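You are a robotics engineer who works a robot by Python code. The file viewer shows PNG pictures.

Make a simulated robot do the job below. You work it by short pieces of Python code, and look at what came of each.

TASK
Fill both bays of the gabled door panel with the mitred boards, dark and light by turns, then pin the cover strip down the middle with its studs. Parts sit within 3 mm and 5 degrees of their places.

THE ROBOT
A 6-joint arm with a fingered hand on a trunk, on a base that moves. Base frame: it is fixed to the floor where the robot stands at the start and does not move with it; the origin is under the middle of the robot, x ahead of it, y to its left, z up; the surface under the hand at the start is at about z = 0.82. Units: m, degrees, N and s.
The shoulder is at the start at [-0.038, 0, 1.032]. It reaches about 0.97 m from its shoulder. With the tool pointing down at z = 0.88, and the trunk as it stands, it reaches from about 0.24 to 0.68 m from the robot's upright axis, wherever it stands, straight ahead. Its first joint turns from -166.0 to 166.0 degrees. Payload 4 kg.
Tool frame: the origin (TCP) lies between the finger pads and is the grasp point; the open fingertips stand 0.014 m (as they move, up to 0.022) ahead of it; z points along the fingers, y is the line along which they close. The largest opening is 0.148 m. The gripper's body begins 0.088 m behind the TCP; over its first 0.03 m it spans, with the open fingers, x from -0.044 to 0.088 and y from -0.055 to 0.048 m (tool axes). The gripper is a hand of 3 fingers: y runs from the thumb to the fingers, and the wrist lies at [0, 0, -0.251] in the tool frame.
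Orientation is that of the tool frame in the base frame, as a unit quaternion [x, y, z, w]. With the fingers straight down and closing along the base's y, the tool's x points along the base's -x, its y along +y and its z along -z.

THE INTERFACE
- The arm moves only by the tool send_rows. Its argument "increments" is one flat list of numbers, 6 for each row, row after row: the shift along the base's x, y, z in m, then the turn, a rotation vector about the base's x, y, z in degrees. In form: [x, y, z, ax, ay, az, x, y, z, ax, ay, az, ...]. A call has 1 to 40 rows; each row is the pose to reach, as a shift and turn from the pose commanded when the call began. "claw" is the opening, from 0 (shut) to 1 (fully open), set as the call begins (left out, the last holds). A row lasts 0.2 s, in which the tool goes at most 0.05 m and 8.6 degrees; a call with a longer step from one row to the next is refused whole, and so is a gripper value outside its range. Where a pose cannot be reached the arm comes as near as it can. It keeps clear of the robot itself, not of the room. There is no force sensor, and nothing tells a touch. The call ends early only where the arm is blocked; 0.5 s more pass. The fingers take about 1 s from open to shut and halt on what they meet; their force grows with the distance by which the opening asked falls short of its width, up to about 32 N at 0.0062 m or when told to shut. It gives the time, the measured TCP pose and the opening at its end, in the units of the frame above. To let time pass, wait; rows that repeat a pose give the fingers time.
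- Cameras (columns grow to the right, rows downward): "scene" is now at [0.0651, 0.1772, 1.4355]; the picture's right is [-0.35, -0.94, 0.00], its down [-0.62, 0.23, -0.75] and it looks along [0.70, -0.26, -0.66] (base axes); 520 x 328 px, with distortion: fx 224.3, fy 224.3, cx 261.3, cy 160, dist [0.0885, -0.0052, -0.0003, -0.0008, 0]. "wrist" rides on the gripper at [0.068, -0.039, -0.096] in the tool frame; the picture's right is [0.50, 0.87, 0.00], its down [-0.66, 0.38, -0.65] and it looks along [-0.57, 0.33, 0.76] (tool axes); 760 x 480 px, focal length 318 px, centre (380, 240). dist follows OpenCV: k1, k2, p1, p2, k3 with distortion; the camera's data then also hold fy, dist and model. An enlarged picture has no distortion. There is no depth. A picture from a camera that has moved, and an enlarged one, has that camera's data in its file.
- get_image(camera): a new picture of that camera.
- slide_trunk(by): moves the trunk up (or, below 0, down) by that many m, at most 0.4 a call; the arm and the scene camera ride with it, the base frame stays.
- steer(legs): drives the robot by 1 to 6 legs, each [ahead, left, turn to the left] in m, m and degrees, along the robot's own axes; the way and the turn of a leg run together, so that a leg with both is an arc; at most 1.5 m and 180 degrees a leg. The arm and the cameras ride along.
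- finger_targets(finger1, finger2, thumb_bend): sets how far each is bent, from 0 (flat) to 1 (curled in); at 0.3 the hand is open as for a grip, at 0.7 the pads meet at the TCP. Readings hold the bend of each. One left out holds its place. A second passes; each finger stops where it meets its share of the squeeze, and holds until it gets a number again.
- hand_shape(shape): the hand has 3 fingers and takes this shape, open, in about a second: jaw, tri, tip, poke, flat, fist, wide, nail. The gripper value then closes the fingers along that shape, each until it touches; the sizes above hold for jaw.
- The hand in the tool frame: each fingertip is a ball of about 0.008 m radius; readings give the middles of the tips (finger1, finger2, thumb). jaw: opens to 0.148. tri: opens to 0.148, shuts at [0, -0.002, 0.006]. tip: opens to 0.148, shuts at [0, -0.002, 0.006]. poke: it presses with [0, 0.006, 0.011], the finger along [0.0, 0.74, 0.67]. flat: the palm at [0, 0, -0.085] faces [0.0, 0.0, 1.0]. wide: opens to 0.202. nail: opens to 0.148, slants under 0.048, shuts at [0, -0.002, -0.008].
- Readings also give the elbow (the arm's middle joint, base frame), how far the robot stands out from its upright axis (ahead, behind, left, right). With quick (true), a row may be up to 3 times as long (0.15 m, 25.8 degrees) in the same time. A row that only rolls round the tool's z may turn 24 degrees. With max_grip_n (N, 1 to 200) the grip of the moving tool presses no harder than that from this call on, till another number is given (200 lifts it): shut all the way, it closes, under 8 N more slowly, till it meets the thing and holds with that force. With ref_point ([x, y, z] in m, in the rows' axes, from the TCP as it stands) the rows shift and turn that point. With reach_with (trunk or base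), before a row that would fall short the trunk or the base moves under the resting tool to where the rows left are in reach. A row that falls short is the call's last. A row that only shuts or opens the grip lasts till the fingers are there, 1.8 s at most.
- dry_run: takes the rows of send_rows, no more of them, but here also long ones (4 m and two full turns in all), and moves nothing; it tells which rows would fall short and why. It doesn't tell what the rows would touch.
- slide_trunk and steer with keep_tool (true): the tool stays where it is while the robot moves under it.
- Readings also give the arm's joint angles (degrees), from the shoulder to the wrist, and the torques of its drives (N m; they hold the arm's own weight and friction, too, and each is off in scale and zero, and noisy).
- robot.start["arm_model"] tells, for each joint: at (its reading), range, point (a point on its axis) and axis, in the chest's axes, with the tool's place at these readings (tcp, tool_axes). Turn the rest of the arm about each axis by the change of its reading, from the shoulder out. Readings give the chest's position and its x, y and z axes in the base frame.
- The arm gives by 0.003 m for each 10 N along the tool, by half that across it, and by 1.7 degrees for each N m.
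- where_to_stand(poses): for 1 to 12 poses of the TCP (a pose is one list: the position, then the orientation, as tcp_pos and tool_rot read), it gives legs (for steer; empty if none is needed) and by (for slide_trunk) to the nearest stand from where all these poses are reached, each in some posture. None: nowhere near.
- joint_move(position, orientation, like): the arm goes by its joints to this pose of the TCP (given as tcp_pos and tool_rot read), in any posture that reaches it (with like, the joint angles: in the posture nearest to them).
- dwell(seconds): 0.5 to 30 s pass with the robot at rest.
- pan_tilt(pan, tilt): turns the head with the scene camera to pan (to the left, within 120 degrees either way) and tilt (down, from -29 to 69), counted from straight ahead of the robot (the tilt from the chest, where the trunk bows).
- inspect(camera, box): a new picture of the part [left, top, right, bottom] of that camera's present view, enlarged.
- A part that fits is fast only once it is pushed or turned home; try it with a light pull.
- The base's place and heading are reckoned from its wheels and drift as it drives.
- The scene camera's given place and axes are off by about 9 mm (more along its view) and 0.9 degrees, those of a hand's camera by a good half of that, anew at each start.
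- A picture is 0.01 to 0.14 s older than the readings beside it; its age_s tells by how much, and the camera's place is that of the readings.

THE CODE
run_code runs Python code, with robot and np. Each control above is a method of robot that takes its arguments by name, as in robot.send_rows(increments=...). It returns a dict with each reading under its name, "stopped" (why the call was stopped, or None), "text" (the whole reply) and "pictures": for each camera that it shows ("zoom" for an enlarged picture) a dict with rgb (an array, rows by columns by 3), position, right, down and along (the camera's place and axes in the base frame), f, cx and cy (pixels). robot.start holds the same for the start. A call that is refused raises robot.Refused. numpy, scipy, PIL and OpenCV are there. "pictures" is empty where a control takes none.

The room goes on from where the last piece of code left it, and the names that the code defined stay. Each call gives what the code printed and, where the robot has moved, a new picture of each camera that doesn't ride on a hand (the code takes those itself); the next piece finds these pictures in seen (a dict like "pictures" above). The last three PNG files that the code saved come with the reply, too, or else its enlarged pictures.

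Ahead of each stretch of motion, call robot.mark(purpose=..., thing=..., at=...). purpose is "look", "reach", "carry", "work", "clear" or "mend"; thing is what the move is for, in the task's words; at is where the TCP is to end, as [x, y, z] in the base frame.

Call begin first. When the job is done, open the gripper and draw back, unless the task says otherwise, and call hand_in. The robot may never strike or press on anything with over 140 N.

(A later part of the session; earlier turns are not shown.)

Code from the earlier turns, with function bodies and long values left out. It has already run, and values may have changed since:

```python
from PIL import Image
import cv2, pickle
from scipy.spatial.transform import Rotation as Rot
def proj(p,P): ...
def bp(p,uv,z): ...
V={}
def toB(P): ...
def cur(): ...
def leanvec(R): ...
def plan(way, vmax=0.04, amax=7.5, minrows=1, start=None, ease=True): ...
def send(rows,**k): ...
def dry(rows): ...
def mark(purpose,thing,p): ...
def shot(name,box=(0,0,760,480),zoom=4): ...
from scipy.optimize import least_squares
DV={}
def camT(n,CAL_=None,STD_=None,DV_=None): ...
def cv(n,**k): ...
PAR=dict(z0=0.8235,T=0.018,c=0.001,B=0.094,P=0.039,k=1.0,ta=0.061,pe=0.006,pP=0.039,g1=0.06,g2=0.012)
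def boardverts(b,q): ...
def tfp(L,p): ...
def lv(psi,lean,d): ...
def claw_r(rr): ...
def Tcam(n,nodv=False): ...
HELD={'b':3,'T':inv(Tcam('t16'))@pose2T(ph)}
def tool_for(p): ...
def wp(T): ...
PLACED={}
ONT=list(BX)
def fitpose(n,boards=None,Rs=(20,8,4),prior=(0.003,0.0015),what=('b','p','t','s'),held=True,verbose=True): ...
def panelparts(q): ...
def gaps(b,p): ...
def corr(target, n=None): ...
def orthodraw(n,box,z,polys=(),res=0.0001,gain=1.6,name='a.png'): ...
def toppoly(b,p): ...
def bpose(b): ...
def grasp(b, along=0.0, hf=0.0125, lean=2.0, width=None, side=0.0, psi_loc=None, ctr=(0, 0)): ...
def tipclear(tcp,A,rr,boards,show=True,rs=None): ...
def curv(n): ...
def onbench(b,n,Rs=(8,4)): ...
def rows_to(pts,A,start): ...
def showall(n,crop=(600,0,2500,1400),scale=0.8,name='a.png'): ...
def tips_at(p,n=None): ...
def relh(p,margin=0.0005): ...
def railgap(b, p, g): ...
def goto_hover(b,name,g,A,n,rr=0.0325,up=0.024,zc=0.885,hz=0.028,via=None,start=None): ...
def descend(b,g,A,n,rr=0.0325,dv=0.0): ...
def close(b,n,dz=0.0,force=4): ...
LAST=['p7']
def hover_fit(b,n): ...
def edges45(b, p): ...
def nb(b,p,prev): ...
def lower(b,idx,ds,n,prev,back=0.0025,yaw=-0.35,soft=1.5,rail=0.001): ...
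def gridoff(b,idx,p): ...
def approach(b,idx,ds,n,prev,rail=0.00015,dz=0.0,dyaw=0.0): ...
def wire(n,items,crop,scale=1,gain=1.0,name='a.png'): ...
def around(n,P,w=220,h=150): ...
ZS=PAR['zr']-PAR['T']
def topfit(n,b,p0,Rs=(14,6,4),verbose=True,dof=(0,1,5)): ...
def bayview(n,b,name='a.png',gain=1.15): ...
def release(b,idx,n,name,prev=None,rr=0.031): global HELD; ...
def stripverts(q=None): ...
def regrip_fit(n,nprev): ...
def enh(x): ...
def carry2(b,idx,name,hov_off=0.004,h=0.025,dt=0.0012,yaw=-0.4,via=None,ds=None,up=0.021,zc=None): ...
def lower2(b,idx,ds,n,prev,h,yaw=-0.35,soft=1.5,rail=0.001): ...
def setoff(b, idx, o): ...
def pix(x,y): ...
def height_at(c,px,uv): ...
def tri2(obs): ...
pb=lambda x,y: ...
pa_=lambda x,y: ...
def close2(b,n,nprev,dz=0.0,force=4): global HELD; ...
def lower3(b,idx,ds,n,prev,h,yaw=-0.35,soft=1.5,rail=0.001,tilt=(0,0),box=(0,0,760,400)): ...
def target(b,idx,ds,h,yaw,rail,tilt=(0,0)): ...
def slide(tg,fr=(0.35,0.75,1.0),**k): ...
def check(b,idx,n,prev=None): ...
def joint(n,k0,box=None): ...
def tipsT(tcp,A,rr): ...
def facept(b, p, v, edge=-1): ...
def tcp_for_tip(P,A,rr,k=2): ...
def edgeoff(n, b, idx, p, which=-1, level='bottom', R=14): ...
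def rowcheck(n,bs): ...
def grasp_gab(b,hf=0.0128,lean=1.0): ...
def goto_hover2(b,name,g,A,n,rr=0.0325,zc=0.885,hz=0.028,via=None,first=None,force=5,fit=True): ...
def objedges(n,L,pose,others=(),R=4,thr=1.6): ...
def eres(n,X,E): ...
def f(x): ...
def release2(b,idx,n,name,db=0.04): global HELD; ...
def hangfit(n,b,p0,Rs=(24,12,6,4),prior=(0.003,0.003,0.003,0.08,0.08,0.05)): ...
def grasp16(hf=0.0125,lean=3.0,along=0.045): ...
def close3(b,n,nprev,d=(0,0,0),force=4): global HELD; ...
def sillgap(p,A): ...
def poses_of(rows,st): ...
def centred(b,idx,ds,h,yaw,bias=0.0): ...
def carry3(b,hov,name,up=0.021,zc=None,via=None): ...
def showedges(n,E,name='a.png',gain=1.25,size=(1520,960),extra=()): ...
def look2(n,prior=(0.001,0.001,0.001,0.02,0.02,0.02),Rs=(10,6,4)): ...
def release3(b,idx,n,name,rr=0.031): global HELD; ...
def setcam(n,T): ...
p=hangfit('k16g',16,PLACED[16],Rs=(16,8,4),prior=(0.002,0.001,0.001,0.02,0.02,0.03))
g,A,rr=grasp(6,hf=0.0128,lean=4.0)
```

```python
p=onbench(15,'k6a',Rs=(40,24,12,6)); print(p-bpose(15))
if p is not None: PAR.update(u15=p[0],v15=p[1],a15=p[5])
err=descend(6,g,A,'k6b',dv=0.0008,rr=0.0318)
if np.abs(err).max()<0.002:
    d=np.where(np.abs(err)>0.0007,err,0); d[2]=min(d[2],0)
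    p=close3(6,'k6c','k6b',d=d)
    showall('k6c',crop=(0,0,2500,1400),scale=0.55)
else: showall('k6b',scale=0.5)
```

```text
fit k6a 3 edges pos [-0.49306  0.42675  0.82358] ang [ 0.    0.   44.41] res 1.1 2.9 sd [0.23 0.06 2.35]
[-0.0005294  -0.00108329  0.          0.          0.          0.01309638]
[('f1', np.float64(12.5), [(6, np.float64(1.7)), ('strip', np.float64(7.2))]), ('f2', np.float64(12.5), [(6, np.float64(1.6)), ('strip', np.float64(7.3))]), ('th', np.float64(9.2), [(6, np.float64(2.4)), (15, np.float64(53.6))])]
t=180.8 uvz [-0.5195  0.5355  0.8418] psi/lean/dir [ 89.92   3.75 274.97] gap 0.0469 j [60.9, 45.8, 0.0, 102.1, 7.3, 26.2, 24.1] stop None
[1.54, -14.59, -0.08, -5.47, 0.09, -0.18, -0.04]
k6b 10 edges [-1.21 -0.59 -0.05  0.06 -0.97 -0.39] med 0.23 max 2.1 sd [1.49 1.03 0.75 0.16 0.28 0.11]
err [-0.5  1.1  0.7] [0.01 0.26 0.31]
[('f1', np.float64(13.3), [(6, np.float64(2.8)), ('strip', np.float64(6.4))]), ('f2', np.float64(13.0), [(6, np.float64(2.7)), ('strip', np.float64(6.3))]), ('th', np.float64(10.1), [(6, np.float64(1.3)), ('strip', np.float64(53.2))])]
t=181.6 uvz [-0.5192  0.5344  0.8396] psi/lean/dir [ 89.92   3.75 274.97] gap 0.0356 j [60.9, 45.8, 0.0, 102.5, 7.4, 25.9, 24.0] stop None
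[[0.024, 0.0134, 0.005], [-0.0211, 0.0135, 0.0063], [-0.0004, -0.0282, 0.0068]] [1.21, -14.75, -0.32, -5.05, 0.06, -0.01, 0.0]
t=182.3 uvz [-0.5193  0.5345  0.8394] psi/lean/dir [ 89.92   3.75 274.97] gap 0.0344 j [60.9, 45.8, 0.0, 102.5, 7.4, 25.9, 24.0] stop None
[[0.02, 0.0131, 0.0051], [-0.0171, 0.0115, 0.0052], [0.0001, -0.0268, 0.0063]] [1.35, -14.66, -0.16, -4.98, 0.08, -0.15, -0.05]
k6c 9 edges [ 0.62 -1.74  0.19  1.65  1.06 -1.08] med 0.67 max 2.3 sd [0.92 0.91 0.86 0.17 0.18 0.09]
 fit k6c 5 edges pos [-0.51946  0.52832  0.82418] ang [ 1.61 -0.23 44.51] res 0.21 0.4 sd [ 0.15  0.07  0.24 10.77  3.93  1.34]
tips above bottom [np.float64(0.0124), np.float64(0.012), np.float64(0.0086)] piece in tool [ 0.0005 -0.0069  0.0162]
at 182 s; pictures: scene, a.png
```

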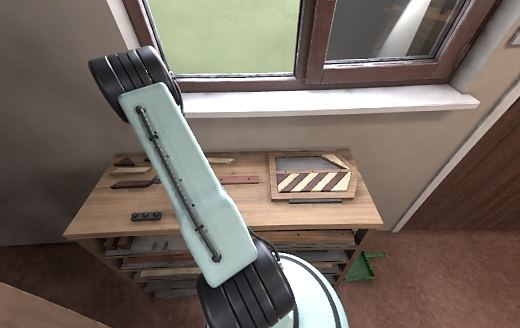

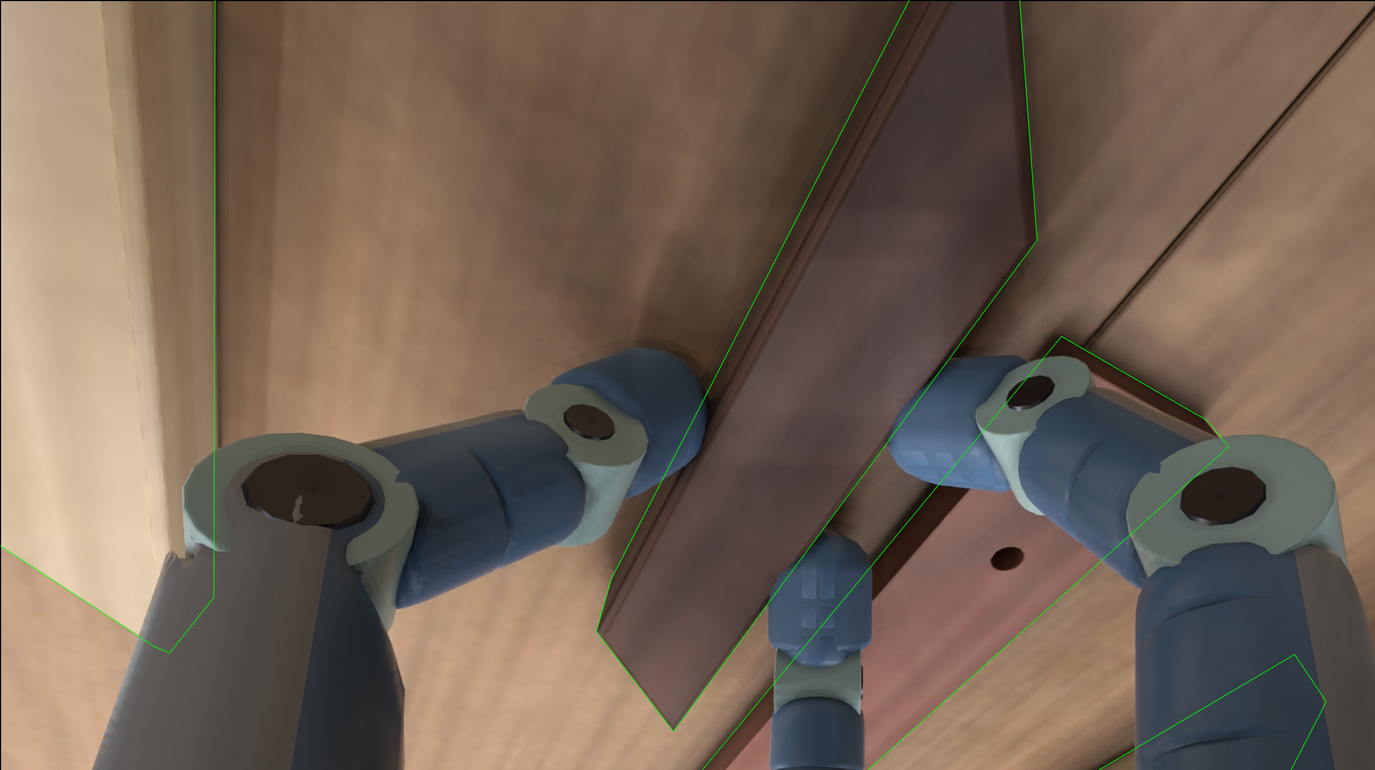

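```python
def centred(b,idx,ds,h,yaw,bias=0.0,tilt=(0,0)):
    tg=target(b,idx,ds,h,yaw,0.0,tilt); gp=gaps(b,tg); return target(b,idx,ds,h,yaw,gp['outer'].min()/2000+bias,tilt)
hov=centred(6,6,-0.028,0.025,-2.5,tilt=(1.1,-1.1)); print(gaps(6,hov),gridoff(6,6,hov),nb(6,hov,16))
carry3(6,hov,'dark mitred board',up=0.022)
p=look2('k6d',prior=(0.002,0.002,0.001,0.03,0.03,0.03),Rs=(20,10,4)); print(gridoff(6,6,p),tips_at(p).round(4))
showall('k6d',crop=(0,0,3040,1920),scale=0.5)
```

```text
{'rail': array([1.52, 3.22]), 'outer': array([1.52, 3.21]), 'h': array([24.7, 25.5, 25.3, 24.5]), 'yaw': np.float64(-2.5)} [-32.41646213 -23.58119481] [33.15 25.98]
sill 0.0109 0.0109 [0.0374 0.6612 0.874 ] [47.83 -2.   -2.93]
19 rows: every row is in reach
t=186.7 uvz [0.0385 0.6615 0.8736] psi/lean/dir [ 47.77   3.67 232.25] gap 0.0333 j [118.1, 63.2, 0.0, 67.1, 5.6, 48.8, 11.8] stop None
[[0.0209, 0.012, 0.0055], [-0.0186, 0.0111, 0.0041], [-0.0005, -0.0276, 0.007]] [1.75, -17.89, -0.17, -7.17, 0.02, -0.19, 0.01]
k6d 10 edges [-0.43 -1.01  1.32 -0.58 -0.58 -0.27] med 0.32 max 2.4 sd [1.46 1.19 0.82 0.24 0.45 0.35]
 fit k6d 5 edges pos [0.03212 0.65583 0.85665] ang [ 1.78 -2.93  1.98] res 0.28 0.4 sd [ 0.14  0.11  0.28 10.52  6.25  1.56]
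  moved in hand [-0.17 -0.08 -0.36] [ 0.75 -1.63 -0.42]
{'rail': array([-0.09,  1.28]), 'outer': array([2.67, 4.03]), 'h': array([24.3, 26.3, 24.1, 22.1]), 'yaw': np.float64(-2.06)}
[-33.74352356 -26.5996996 ] [[0.0294 0.6831 0.869 ]
 [0.058  0.6558 0.8701]
 [0.0188 0.6395 0.8649]]
at 187 s; pictures: scene, a.png
```

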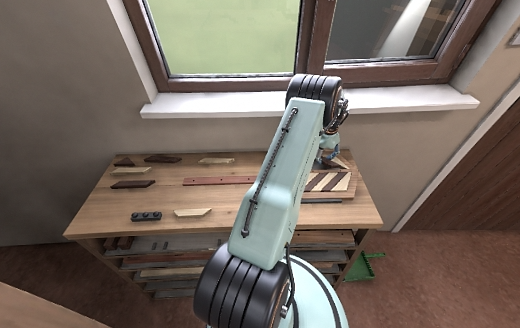

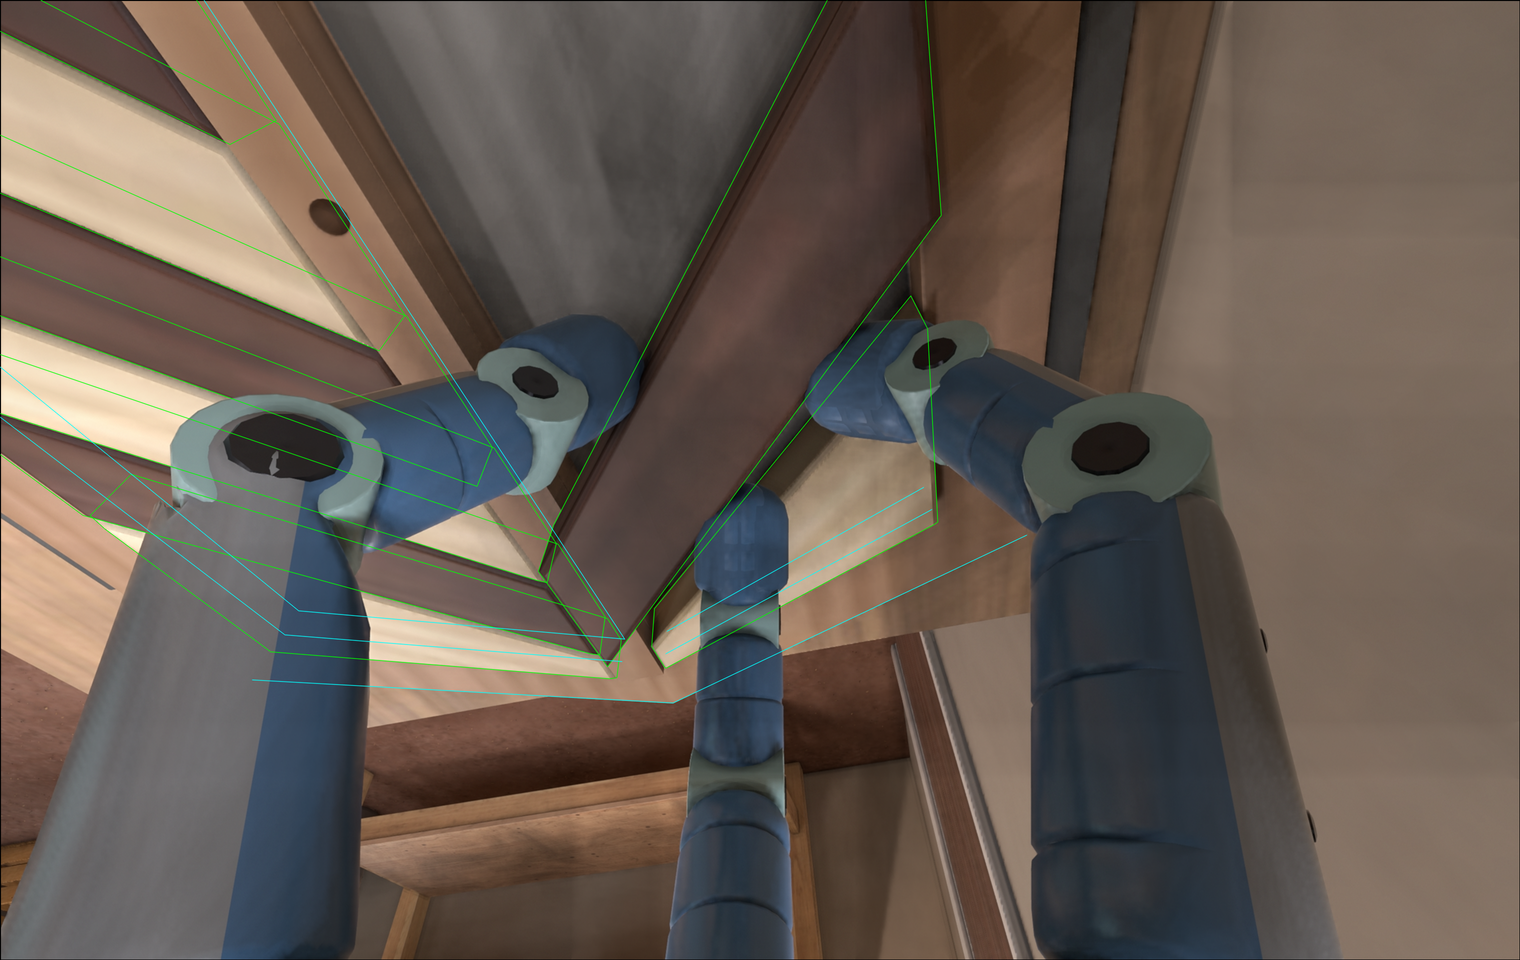

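```python
def setdown(b,idx,ds,n,yaw=-2.5,h=0.003,tilt=(1.4,-1.4),bias=-0.0002,soft=2.5):
    tg=centred(b,idx,ds,h,yaw,bias=bias,tilt=tilt); print(gaps(b,tg),relh(tg)); Th=tool_for(tg); print('sill',round(sillgap(*wp(Th)),4))
    d,rv=corr(tg); R_=[np.r_[toB([d[0],d[1],d[2]*f]),toB(rv)] for f in (0.2,0.5,0.8,0.95,1.0)]
    print('  cmd',(d*1000).round(2),rv.round(2)); r=send(R_,claw=0.0,max_grip_n=soft); print(r['fingertips'],r['joint torques'])
    p=look2(n,prior=(0.002,0.002,0.001,0.03,0.03,0.03)); print(gridoff(b,idx,p),tips_at(p).round(4)); return p
p=setdown(6,6,-0.028,'k6e')
showall('k6e',crop=(0,0,3040,1920),scale=0.5)
```

```text
{'rail': array([1.32, 3.01]), 'outer': array([1.73, 3.42]), 'h': array([2.6, 3.6, 3.4, 2.4]), 'yaw': np.float64(-2.5)} (np.float64(-0.00020252958187311253), array([-0.0042, -0.0048, -0.0007]))
sill 0.0104
  cmd [  1.53   1.32 -21.35] [-0.4   1.52  0.46]
t=188.2 uvz [0.0389 0.6617 0.8503] psi/lean/dir [ 48.23   2.97 258.25] gap 0.0339 j [118.5, 66.2, 0.0, 64.9, 7.4, 48.9, 9.7] stop None
[[0.0215, 0.0124, 0.0046], [-0.0169, 0.0124, 0.0069], [-0.0005, -0.0276, 0.007]] [1.7, -18.03, -0.19, -7.45, 0.09, -0.17, -0.03]
k6e 10 edges [ 1.31 -0.17  1.42 -1.44  0.12 -0.71] med 0.33 max 2.4 sd [1.24 1.19 0.72 0.22 0.43 0.34]
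 fit k6e 5 edges pos [0.03256 0.65761 0.83504] ang [ 1.73 -0.56  2.46] res 0.1 0.2 sd [ 0.13  0.11  0.28 10.68  6.26  1.43]
  moved in hand [-0.22 -0.13  0.  ] [-0.13  0.92 -0.03]
{'rail': array([1.96, 3.68]), 'outer': array([1.15, 2.86]), 'h': array([1.5, 1.9, 3.7, 3.3]), 'yaw': np.float64(-2.54)}
[-32.53429327 -23.52481305] [[0.0299 0.6856 0.8484]
 [0.0586 0.6602 0.8452]
 [0.0198 0.6413 0.8436]]
at 188 s; pictures: scene, a.png
```

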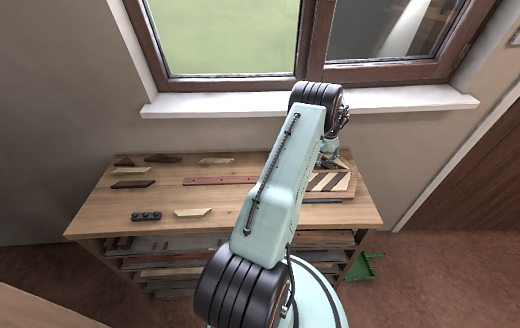

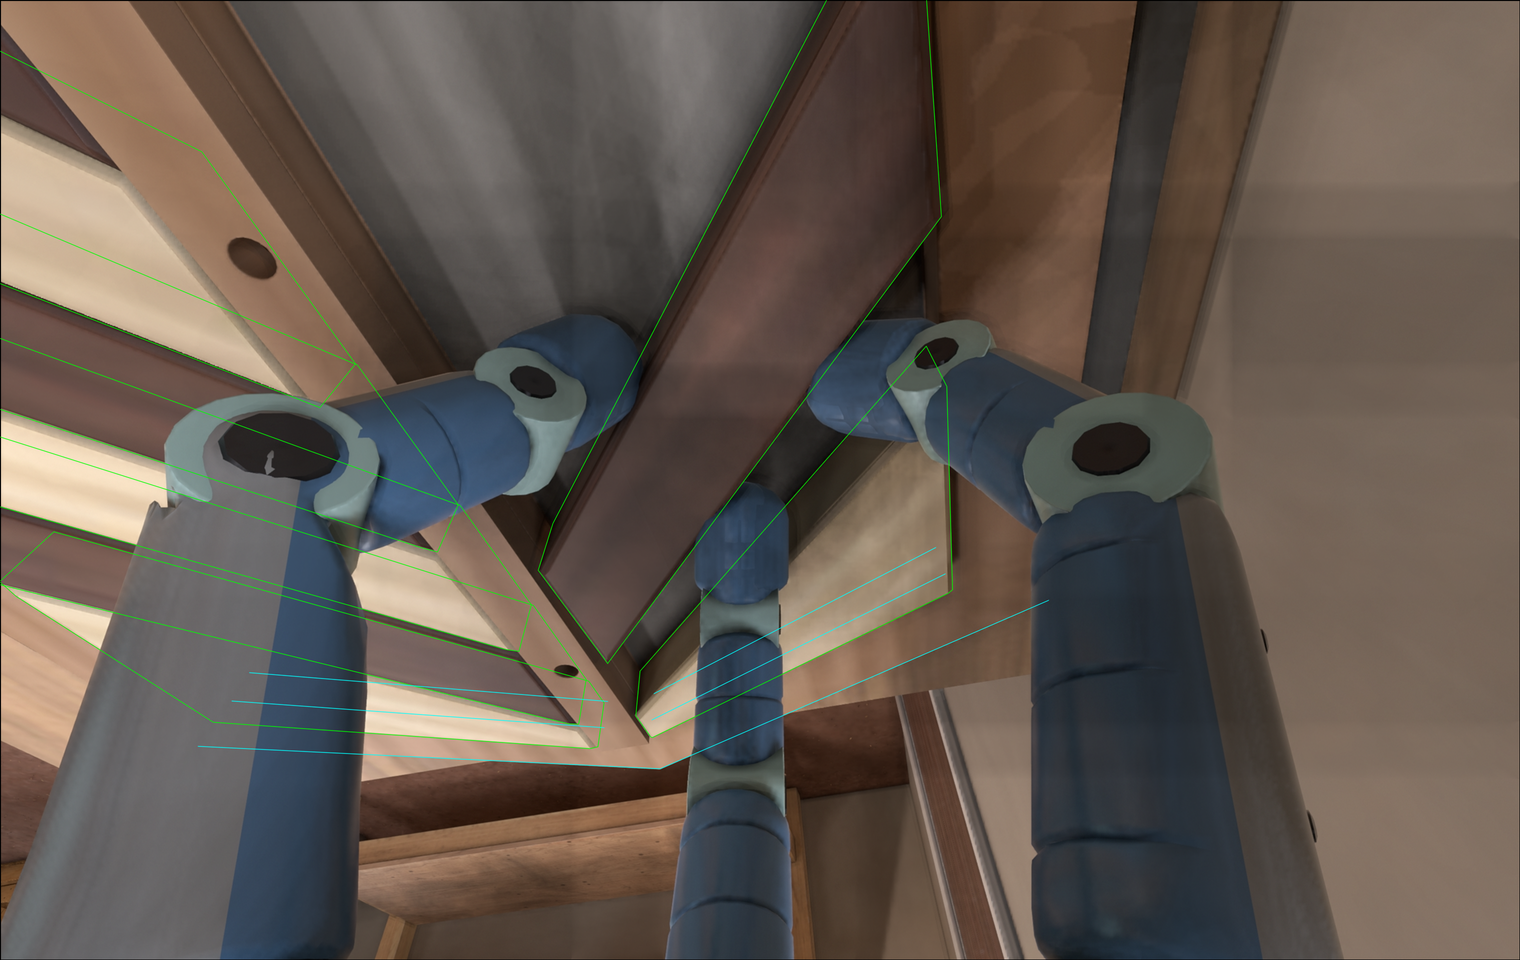

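```python
def slidehome(b,idx,ds,n,name,vc=0.657,zt=0.8517,rr=0.034,A1=lv(46,9.8,238),yaw=-0.2,eff=0.0088):
    global HELD
    A1=np.array(A1); st=curv(LAST[0]); a0=leanvec(st[1]); p=HELD['p'].copy(); p[2]=ZS; p[3:5]=0
    pt=centred(b,idx,ds,0.001,yaw); pt[2]=ZS
    u0=facept(b,p,vc,0)-0.0113-0.003; u1=facept(b,pt,vc,0)-eff
    P0=tcp_for_tip([u0,vc,zt],A1,rr); P1=tcp_for_tip([u1,vc,zt],A1,rr); print('tips',tipsT(P1,A1,rr).round(4),'travel',round(u1-u0,4))
    th0=tipsT(st[0],a0,rr)[2]; am=(a0+A1)/2; thm=(th0+[u0,vc,zt])/2; thm[:2]-=0.0005; thm[2]=th0[2]+0.75*(zt-th0[2])
    way=[(tcp_for_tip(thm,am,rr),am),(P0,A1)]
    rows=np.r_[np.zeros((1,6)),plan(way,vmax=0.014,amax=4,start=st,ease=False,minrows=3),rows_to([P0+(P1-P0)*f for f in (0.15,0.4,0.65,0.85,0.96,1.0)],A1,st)]
    PLACED[b]=p; HELD=None
    for x in poses_of(rows,st)[:6]: print(round(sillgap(*x),4),[(t[0],t[1],t[2][0]) for t in tipclear(x[0],x[1],rr,[],show=False)])
    assert min(sillgap(*x) for x in poses_of(rows,st))>0.005
    dr=dry(rows); assert dr['text'].startswith('every'), dr['text']
    mark('work',name,P1); r=send(rows,claw=claw_r(rr),max_grip_n=10); print(r['fingertips'],r['joint torques'])
    PLACED[b]=pt; shot(n); fitpose(n,Rs=(20,8,4),what=('p','t')); LAST[0]=n
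    s=curv(n); print(tipsT(s[0],leanvec(s[1]),rr).round(4)); edgeoff(n,b,idx,pt,0,'bottom',R=24)
slidehome(6,6,0.0042,'k6f','dark mitred board')
polys=[(toppoly(k,q),(0,255,0)) for k,q in PLACED.items()]
orthodraw('k6f',(-0.03,0.17,0.59,0.72),PAR['zr'],polys,res=0.00014,gain=1.3,name='a.png')
showall('k6f',crop=(0,0,3040,1920),scale=0.5,name='b.png')
```

```text
tips [[0.0501 0.7134 0.8612]
 [0.0926 0.6727 0.8591]
 [0.0363 0.657  0.8517]] travel 0.0377
0.0114 [('f1', np.float64(23.8), ('P6', np.float64(1.6))), ('f2', np.float64(22.4), ('P16', np.float64(1.8))), ('th', np.float64(20.7), ('P6', np.float64(5.4)))]
0.0112 [('f1', np.float64(29.7), ('P6', np.float64(2.9))), ('f2', np.float64(28.2), ('P16', np.float64(2.1))), ('th', np.float64(24.7), ('P6', np.float64(4.9)))]
0.0108 [('f1', np.float64(34.3), ('P6', np.float64(6.1))), ('f2', np.float64(32.5), ('P16', np.float64(3.4))), ('th', np.float64(27.1), ('P6', np.float64(3.7)))]
0.0096 [('f1', np.float64(37.7), ('P6', np.float64(9.7))), ('f2', np.float64(35.6), ('P16', np.float64(4.6))), ('th', np.float64(28.1), ('P6', np.float64(1.8)))]
0.0096 [('f1', np.float64(37.7), ('ff', np.float64(11.5))), ('f2', np.float64(35.6), ('P16', np.float64(2.3))), ('th', np.float64(28.1), ('P6', np.float64(-1.9)))]
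0.0096 [('f1', np.float64(37.7), ('P16', np.float64(8.8))), ('f2', np.float64(35.6), ('P16', np.float64(1.1))), ('th', np.float64(28.1), ('P6', np.float64(-6.3)))]
10 rows: every row is in reach
t=191.1 uvz [0.0608 0.6794 0.8634] psi/lean/dir [ 45.68   9.29 238.65] gap 0.0527 j [119.0, 65.1, 0.0, 65.8, 6.3, 42.7, 12.4] stop None
[[0.0299, 0.0177, 0.0057], [-0.029, 0.0171, 0.0062], [0.0005, -0.0351, 0.0058]] [1.82, -17.51, -0.22, -7.7, -0.04, -0.61, -0.02]
k6f 9 edges [ 0.23  0.9  -1.85 -0.8  -1.   -0.94] med 0.37 max 2.4 sd [1.05 1.3  0.86 0.23 0.32 0.31]
[[0.0505 0.713  0.8617]
 [0.0927 0.672  0.8595]
 [0.0363 0.6566 0.8525]]
6 0 bottom n 118 t [28. 82.] shift [-1.24  2.31] -> offsets [0.73 7.76]
at 191 s; pictures: scene, a.png, b.png
```

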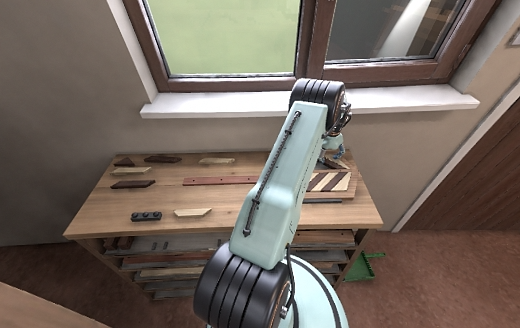

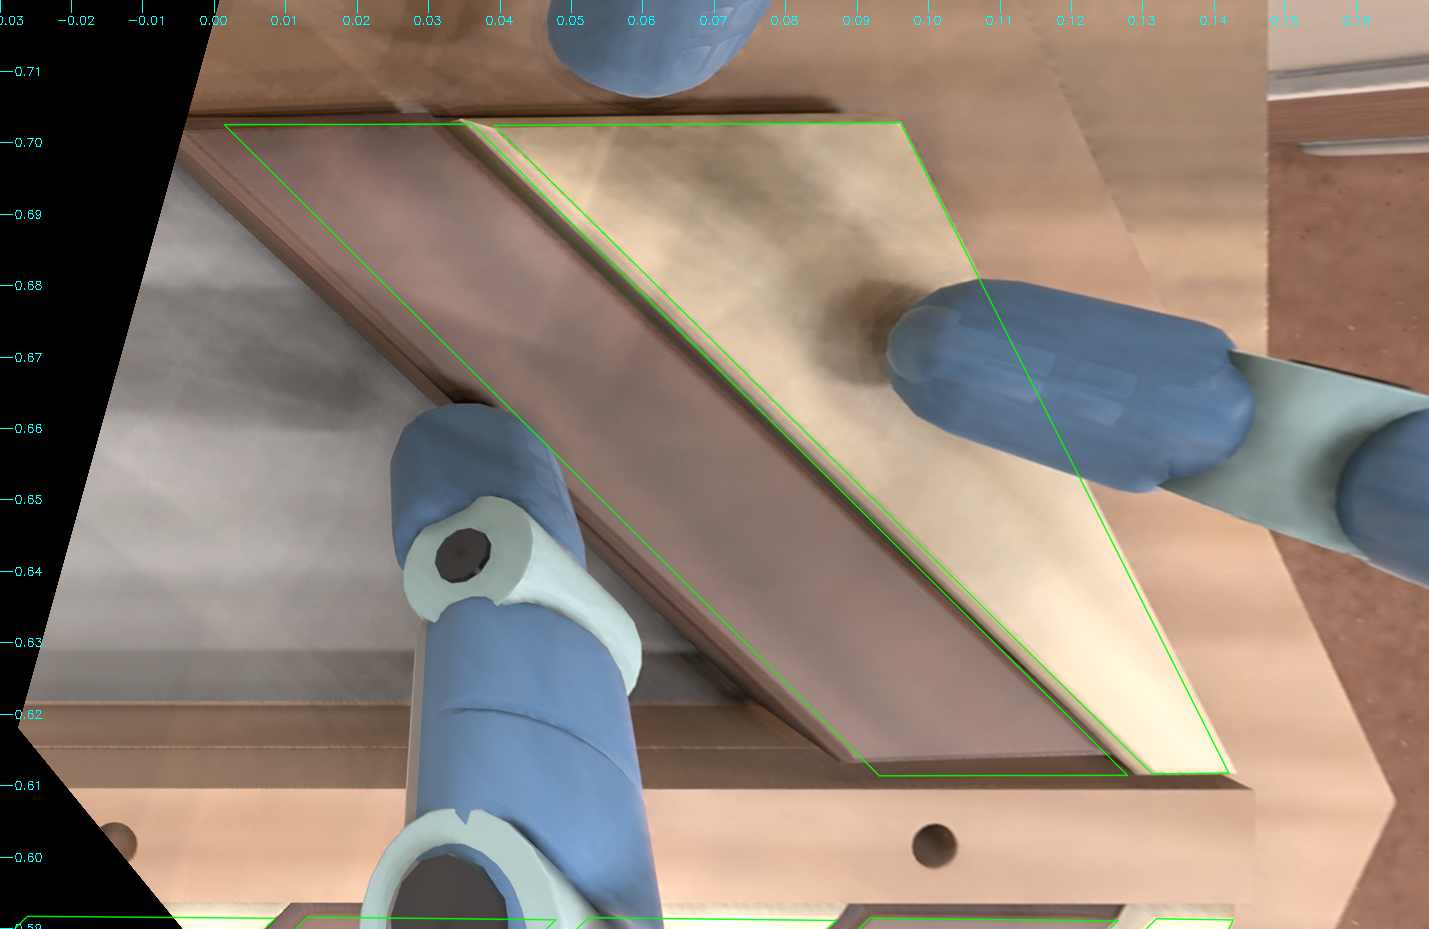

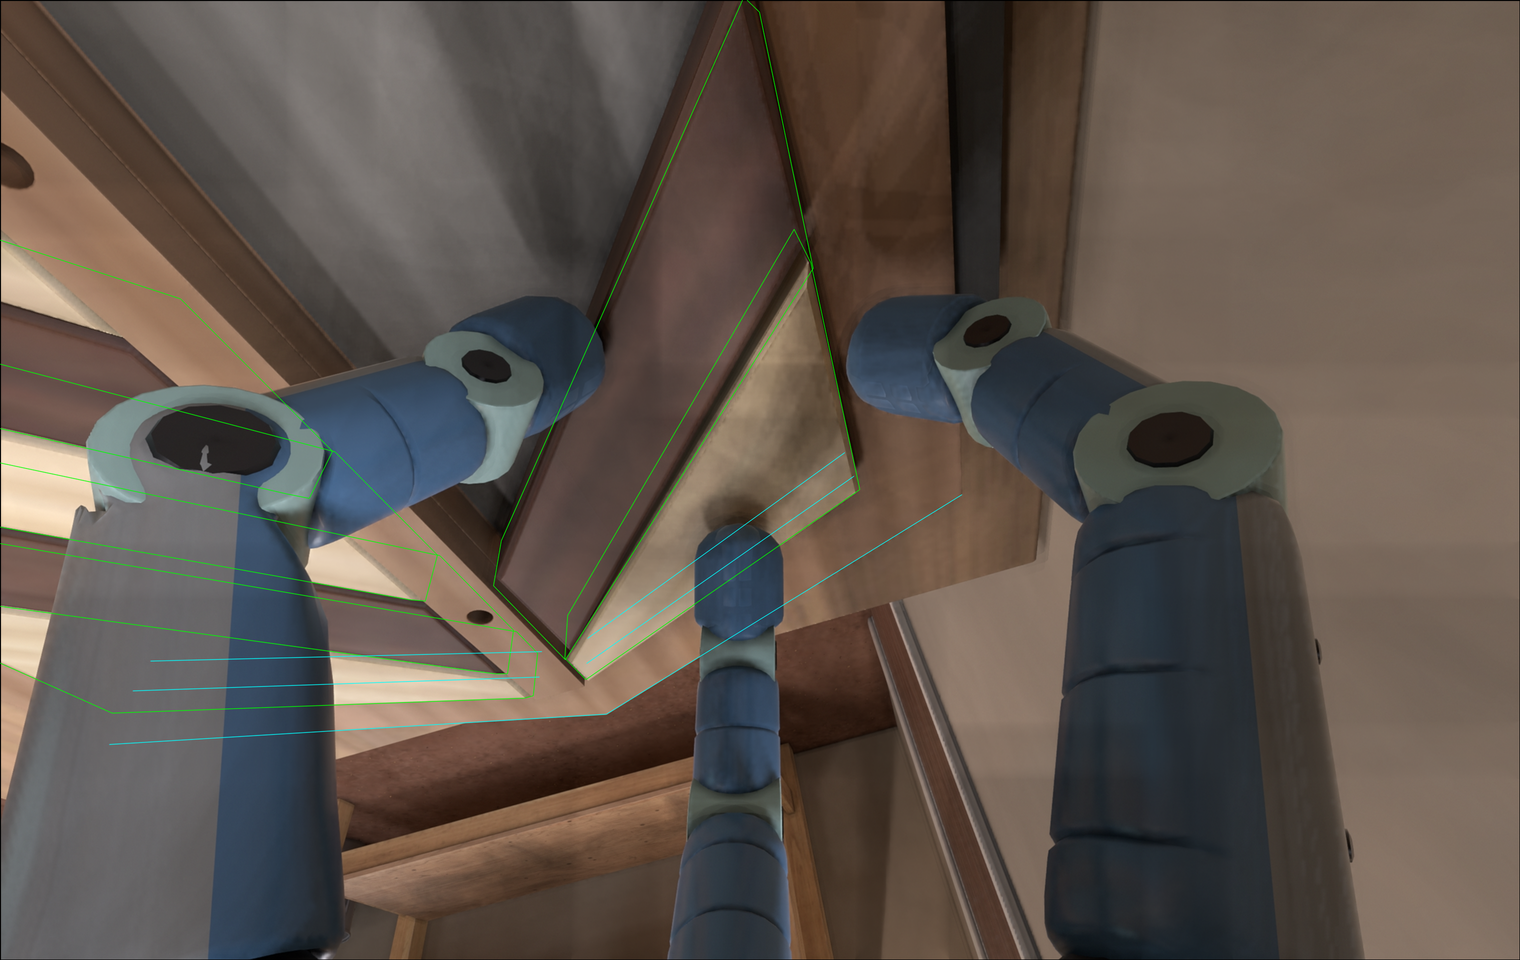

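```python
def seatfit(n,b,p0,Rs=(20,10,4)):
    p=hangfit(n,b,p0,Rs=Rs,prior=(0.003,0.002,0.0001,0.002,0.002,0.04))
    if p is not None: p[2]=ZS; p[3:5]=0
    return p
p0=centred(6,6,0.002,0.001,-1.6,bias=0.0009); p0[2]=ZS
p=seatfit('k6f',6,p0); print(gaps(6,p),gridoff(6,6,p)); PLACED[6]=p
q=seatfit('k6f',16,PLACED[16],Rs=(10,6,4)); print(gaps(16,q),gridoff(16,7,q)); PLACED[16]=q; print(nb(6,p,16))
polys=[(toppoly(k,q),(0,255,0)) for k,q in PLACED.items()]
orthodraw('k6f',(-0.03,0.17,0.59,0.72),PAR['zr'],polys,res=0.00014,gain=1.3,name='a.png')
```

```text
fit k6f 4 edges pos [0.06233 0.65779 0.83348] ang [0.02 0.02 0.82] res 1.08 2.3 sd [0.17 0.1  0.1  1.97 1.98 1.84]
{'rail': array([1.33, 1.94]), 'outer': array([0.09, 0.7 ]), 'h': array([1., 1., 1., 1.]), 'yaw': np.float64(-0.9)} [0.94187353 4.13662819]
 fit k6f 3 edges pos [0.09416 0.66836 0.8335 ] ang [-0.03 -0.02  0.77] res 0.16 0.3 sd [0.21 0.09 0.1  1.73 1.9  2.  ]
{'rail': array([1.04, 1.25]), 'outer': array([-0.01,  0.9 ]), 'h': array([1., 1., 1., 1.]), 'yaw': np.float64(-0.85), 'gable': array([0.42, 1.7 ])} [2.29239951 5.31110358]
[0.72 0.55]
at 191 s; pictures: a.png
```

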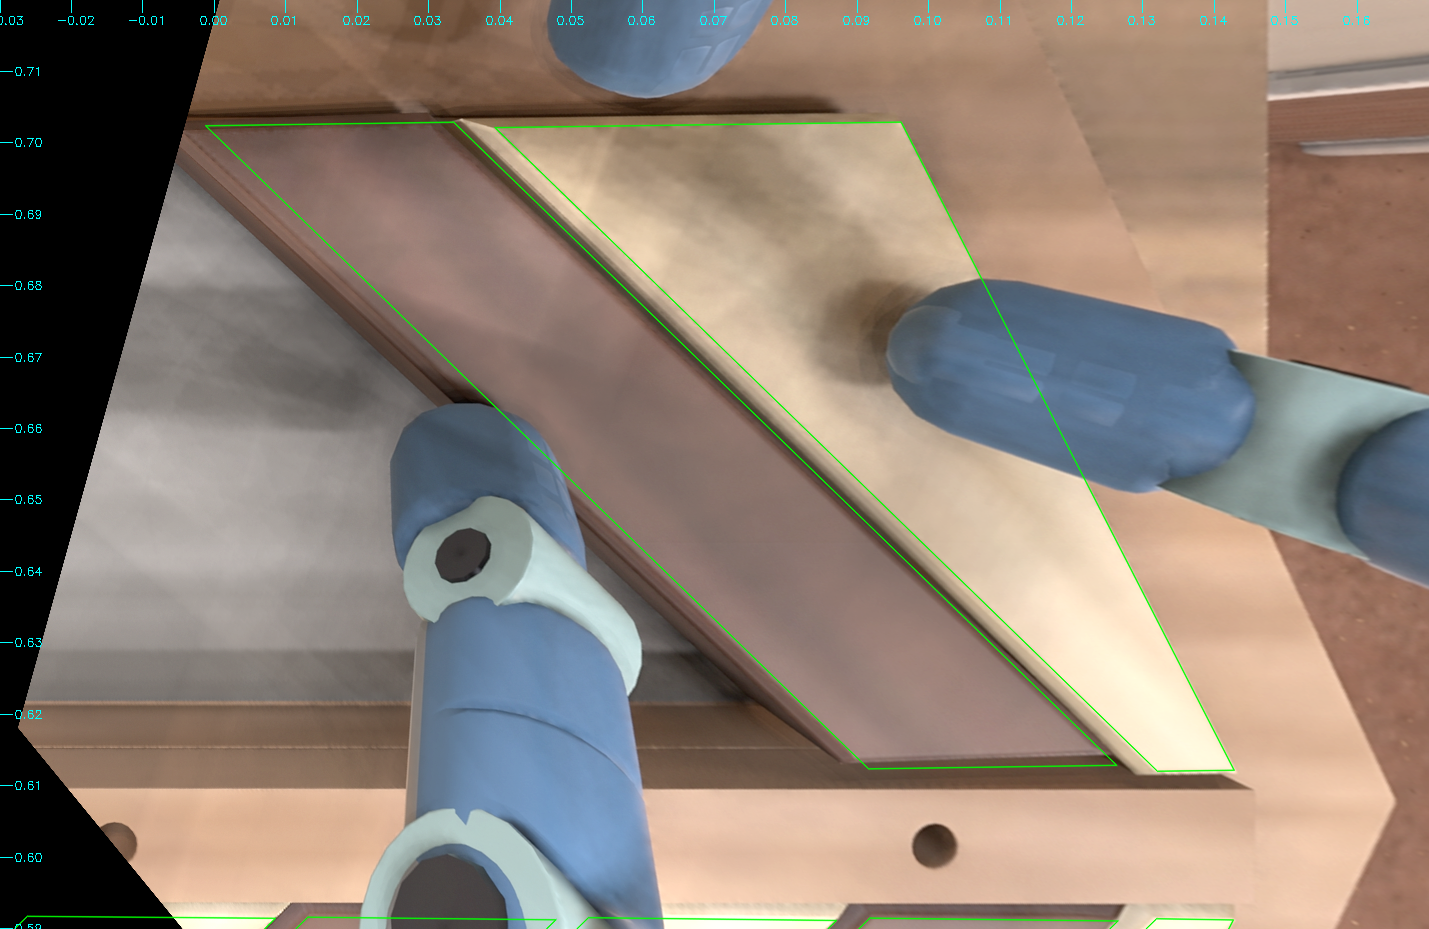

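```python
p0=centred(6,6,0.001,0.001,-1.8,bias=0.0009); p0[2]=ZS
p=hangfit('k6f',6,p0,Rs=(20,10,5,4),prior=(0.003,0.003,0.002,0.05,0.05,0.05)); print(gaps(6,p),gridoff(6,6,p))
oth=list(panelparts(PAR)[0].values())+[tfp(boardverts(k,PAR),q) for k,q in PLACED.items() if k!=6]
E=objedges('k6f',boardverts(6,PAR),p,oth,R=5); print([(e[0],e[1],e[3]) for e in E],eres('k6f',tfp(boardverts(6,PAR),p),E).round(1))
im=np.clip((V['k6f']['rgb']/255.)**0.7*255*1.4,0,255).astype(np.uint8)
for x in E:
    a,b=x[2]; cv2.line(im,tuple(np.round(a).astype(int)),tuple(np.round(b).astype(int)),(0,255,0),1)
Image.fromarray(im[0:1420,850:1850]).save('a.png')
```

```text
fit k6f 5 edges pos [0.05883 0.65832 0.83785] ang [1.41 2.9  2.37] res 0.72 2.4 sd [ 0.26  0.25  0.41 16.88 10.41  1.31]
{'rail': array([2.68, 4.36]), 'outer': array([0.38, 2.07]), 'h': array([2.7, 0.8, 8. , 9.9]), 'yaw': np.float64(-2.45)} [-5.19505716  3.37240547]
[(np.int32(5), np.int32(4), 43), (np.int32(4), np.int32(0), 20), (np.int32(0), np.int32(3), 195), (np.int32(7), np.int32(6), 92), (np.int32(6), np.int32(5), 211)] [-0.5  6.3  0.3  0.7 -0.2 -0.5 -0.7  0.9 -0.7  0.3]
at 191 s; pictures: a.png
```

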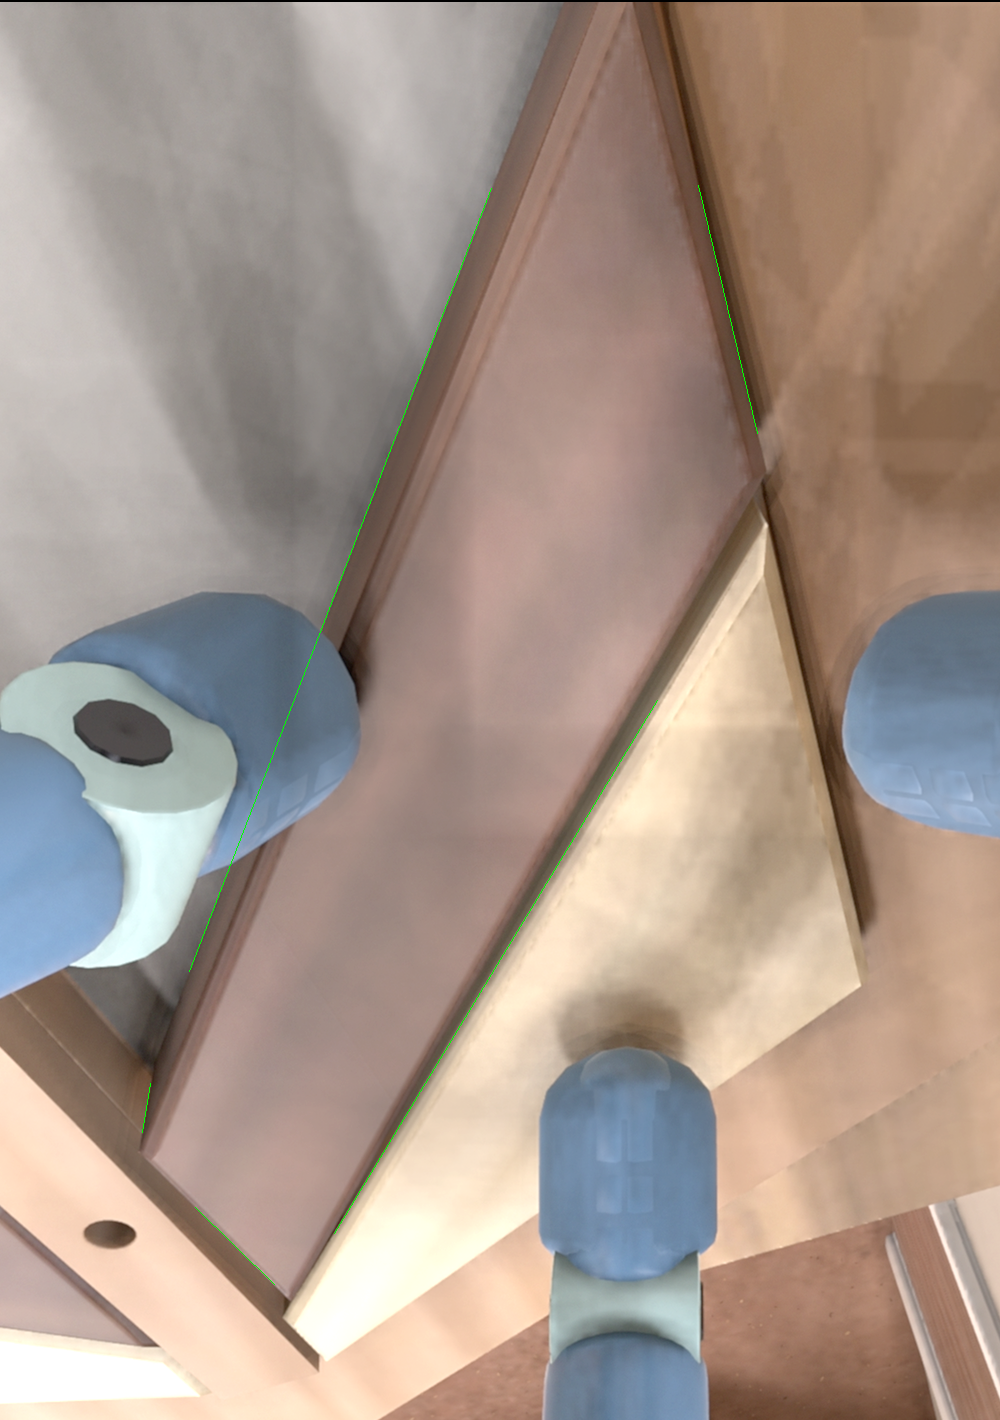

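```python
c=cv('k6f'); px=np.array([(632,8),(752,472),(283,1290),(152,1160)],float)+[850,0]
Q=bp(c,px,PAR['zr']); print(Q.round(4))
L=boardverts(6,PAR); Lt=L[8:]; print(tfp(Lt,PLACED[6]).round(4))
order=[np.argmin(np.linalg.norm(tfp(Lt,PLACED[6])-q,axis=1)) for q in Q]
def f(x,flat=False):
    p=PLACED[6]+x; r=(proj(c,tfp(Lt[order],p))[0]-px).ravel()/3
    return np.r_[r,x[2]/(0.0001 if flat else 0.003),x[3:5]/(0.001 if flat else 0.05)]
for flat in (True,False):
    s=least_squares(f,np.zeros(6),args=(flat,),x_scale=0.001); p=PLACED[6]+s.x; print(s.fun.round(1),gaps(6,p),gridoff(6,6,p),nb(6,p,16))
```

```text
[[-0.004   0.7017  0.85  ]
 [ 0.0296  0.703   0.85  ]
 [ 0.1228  0.6147  0.85  ]
 [ 0.0898  0.6137  0.85  ]]
[[ 0.0916  0.6124  0.85  ]
 [ 0.1263  0.6129  0.85  ]
 [ 0.0335  0.7029  0.85  ]
 [-0.0012  0.7024  0.85  ]]
[ 0.3 -2.4 -0.   3.1  1.1  2.1 -0.9  0.3 -0.8  0.1  0.2] {'rail': array([2.23, 3.46]), 'outer': array([0.09, 1.31]), 'h': array([0.9, 0.9, 1. , 1. ]), 'yaw': np.float64(-1.8)} [-2.86826265  3.46813832] [3.87 0.55]
[ 0.8 -0.5 -1.4  0.7  1.   0.4 -0.5 -0.4 -0.6 -0.7  0.3] {'rail': array([1.56, 2.6 ]), 'outer': array([0.56, 1.6 ]), 'h': array([ 0.4, -0.2, -2.1, -1.5]), 'yaw': np.float64(-1.55)} [-2.69125488  2.81368431] [3.9  1.41]
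at 191 s; pictures: none, as the robot has not moved
```

```python
setoff(6,6,(-2.8,3.4))
A1=np.array(lv(45,12.3,232)); rr=0.038; vc=0.659; zt=0.8480; st=curv('k6f'); a0=leanvec(st[1])
pt=centred(6,6,0.0040,0.001,-0.45); pt[2]=ZS; print(gridoff(6,6,pt))
u0=facept(6,PLACED[6],vc,0)-0.0113-0.001; u1=facept(6,pt,vc-0.001,0)-0.0088
P0=tcp_for_tip([u0,vc,zt],A1,rr); P1=tcp_for_tip([u1,vc-0.001,zt],A1,rr); print(tipsT(P1,A1,rr).round(4),u0,u1,sillgap(P0,A1))
rows=np.r_[rows_to([tcp_for_tip([u0,0.658,0.8515],(a0+A1)/2,rr)],(a0+A1)/2,st),rows_to([P0,P0+(P1-P0)*0.45,P0+(P1-P0)*0.8,P1],A1,st)]
print(rows.round(4)); dry(rows); mark('mend','dark mitred board',P1)
r=send(rows,claw=claw_r(rr),max_grip_n=10); print(r['fingertips'],r['joint torques'])
def after(n,b,idx,pt,prev=None,rr=0.038):
    shot(n); fitpose(n,Rs=(20,8,4),what=('p','t')); LAST[0]=n
    s=curv(n); print(tipsT(s[0],leanvec(s[1]),rr).round(4))
    p=seatfit(n,b,pt); print(gaps(b,p),gridoff(b,idx,p)); PLACED[b]=p
    polys=[(toppoly(k,q),(0,255,0)) for k,q in PLACED.items()]
    orthodraw(n,(p[0]-0.09,p[0]+0.11,0.59,0.72),PAR['zr'],polys,res=0.00014,gain=1.3,name='a.png')
after('k6g',6,6,pt)
```

```text
6 [-2.77  3.37] -1.75
[3.16767258 4.83253424]
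[[0.0513 0.7205 0.8609]
 [0.0979 0.6741 0.8592]
 [0.0351 0.658  0.848 ]] 0.02678086239487914 0.0350869310543323 0.01031163420559731
[[ 7.9000e-03  1.0000e-03  6.0000e-04 -1.4705e+00  5.4680e-01 -4.0970e-01]
 [ 8.3000e-03  6.0000e-04 -1.9000e-03 -2.9449e+00  1.0841e+00 -8.1790e-01]
 [ 5.1000e-03 -1.3000e-03 -1.9000e-03 -2.9449e+00  1.0841e+00 -8.1790e-01]
 [ 2.5000e-03 -2.7000e-03 -1.9000e-03 -2.9449e+00  1.0841e+00 -8.1790e-01]
 [ 1.1000e-03 -3.6000e-03 -1.9000e-03 -2.9449e+00  1.0841e+00 -8.1790e-01]]
5 rows: every row is in reach
t=192.7 uvz [0.0615 0.6855 0.8606] psi/lean/dir [ 44.97  12.4  230.66] gap 0.0596 j [118.2, 64.2, 0.0, 68.3, 3.7, 38.1, 15.7] stop None
[[0.0338, 0.0192, 0.0056], [-0.0335, 0.0189, 0.0055], [-0.0002, -0.0388, 0.0064]] [2.02, -17.86, -0.21, -7.82, -0.06, -0.58, -0.01]
k6g 8 edges [-1.14  1.18 -0.31 -0.16 -0.55 -0.53] med 0.35 max 2.4 sd [1.03 1.54 1.03 0.26 0.31 0.32]
[[0.0509 0.7215 0.8611]
 [0.0976 0.6751 0.8596]
 [0.0348 0.659  0.8481]]
 fit k6g 6 edges pos [0.06461 0.65736 0.83349] ang [ 0.   -0.   -0.06] res 0.23 0.6 sd [0.09 0.05 0.09 1.78 1.76 0.78]
{'rail': array([0.46, 0.47]), 'outer': array([0.08, 0.09]), 'h': array([1., 1., 1., 1.]), 'yaw': np.float64(-0.01)} [4.56701296 4.77315173]
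at 193 s; pictures: scene, a.png
```

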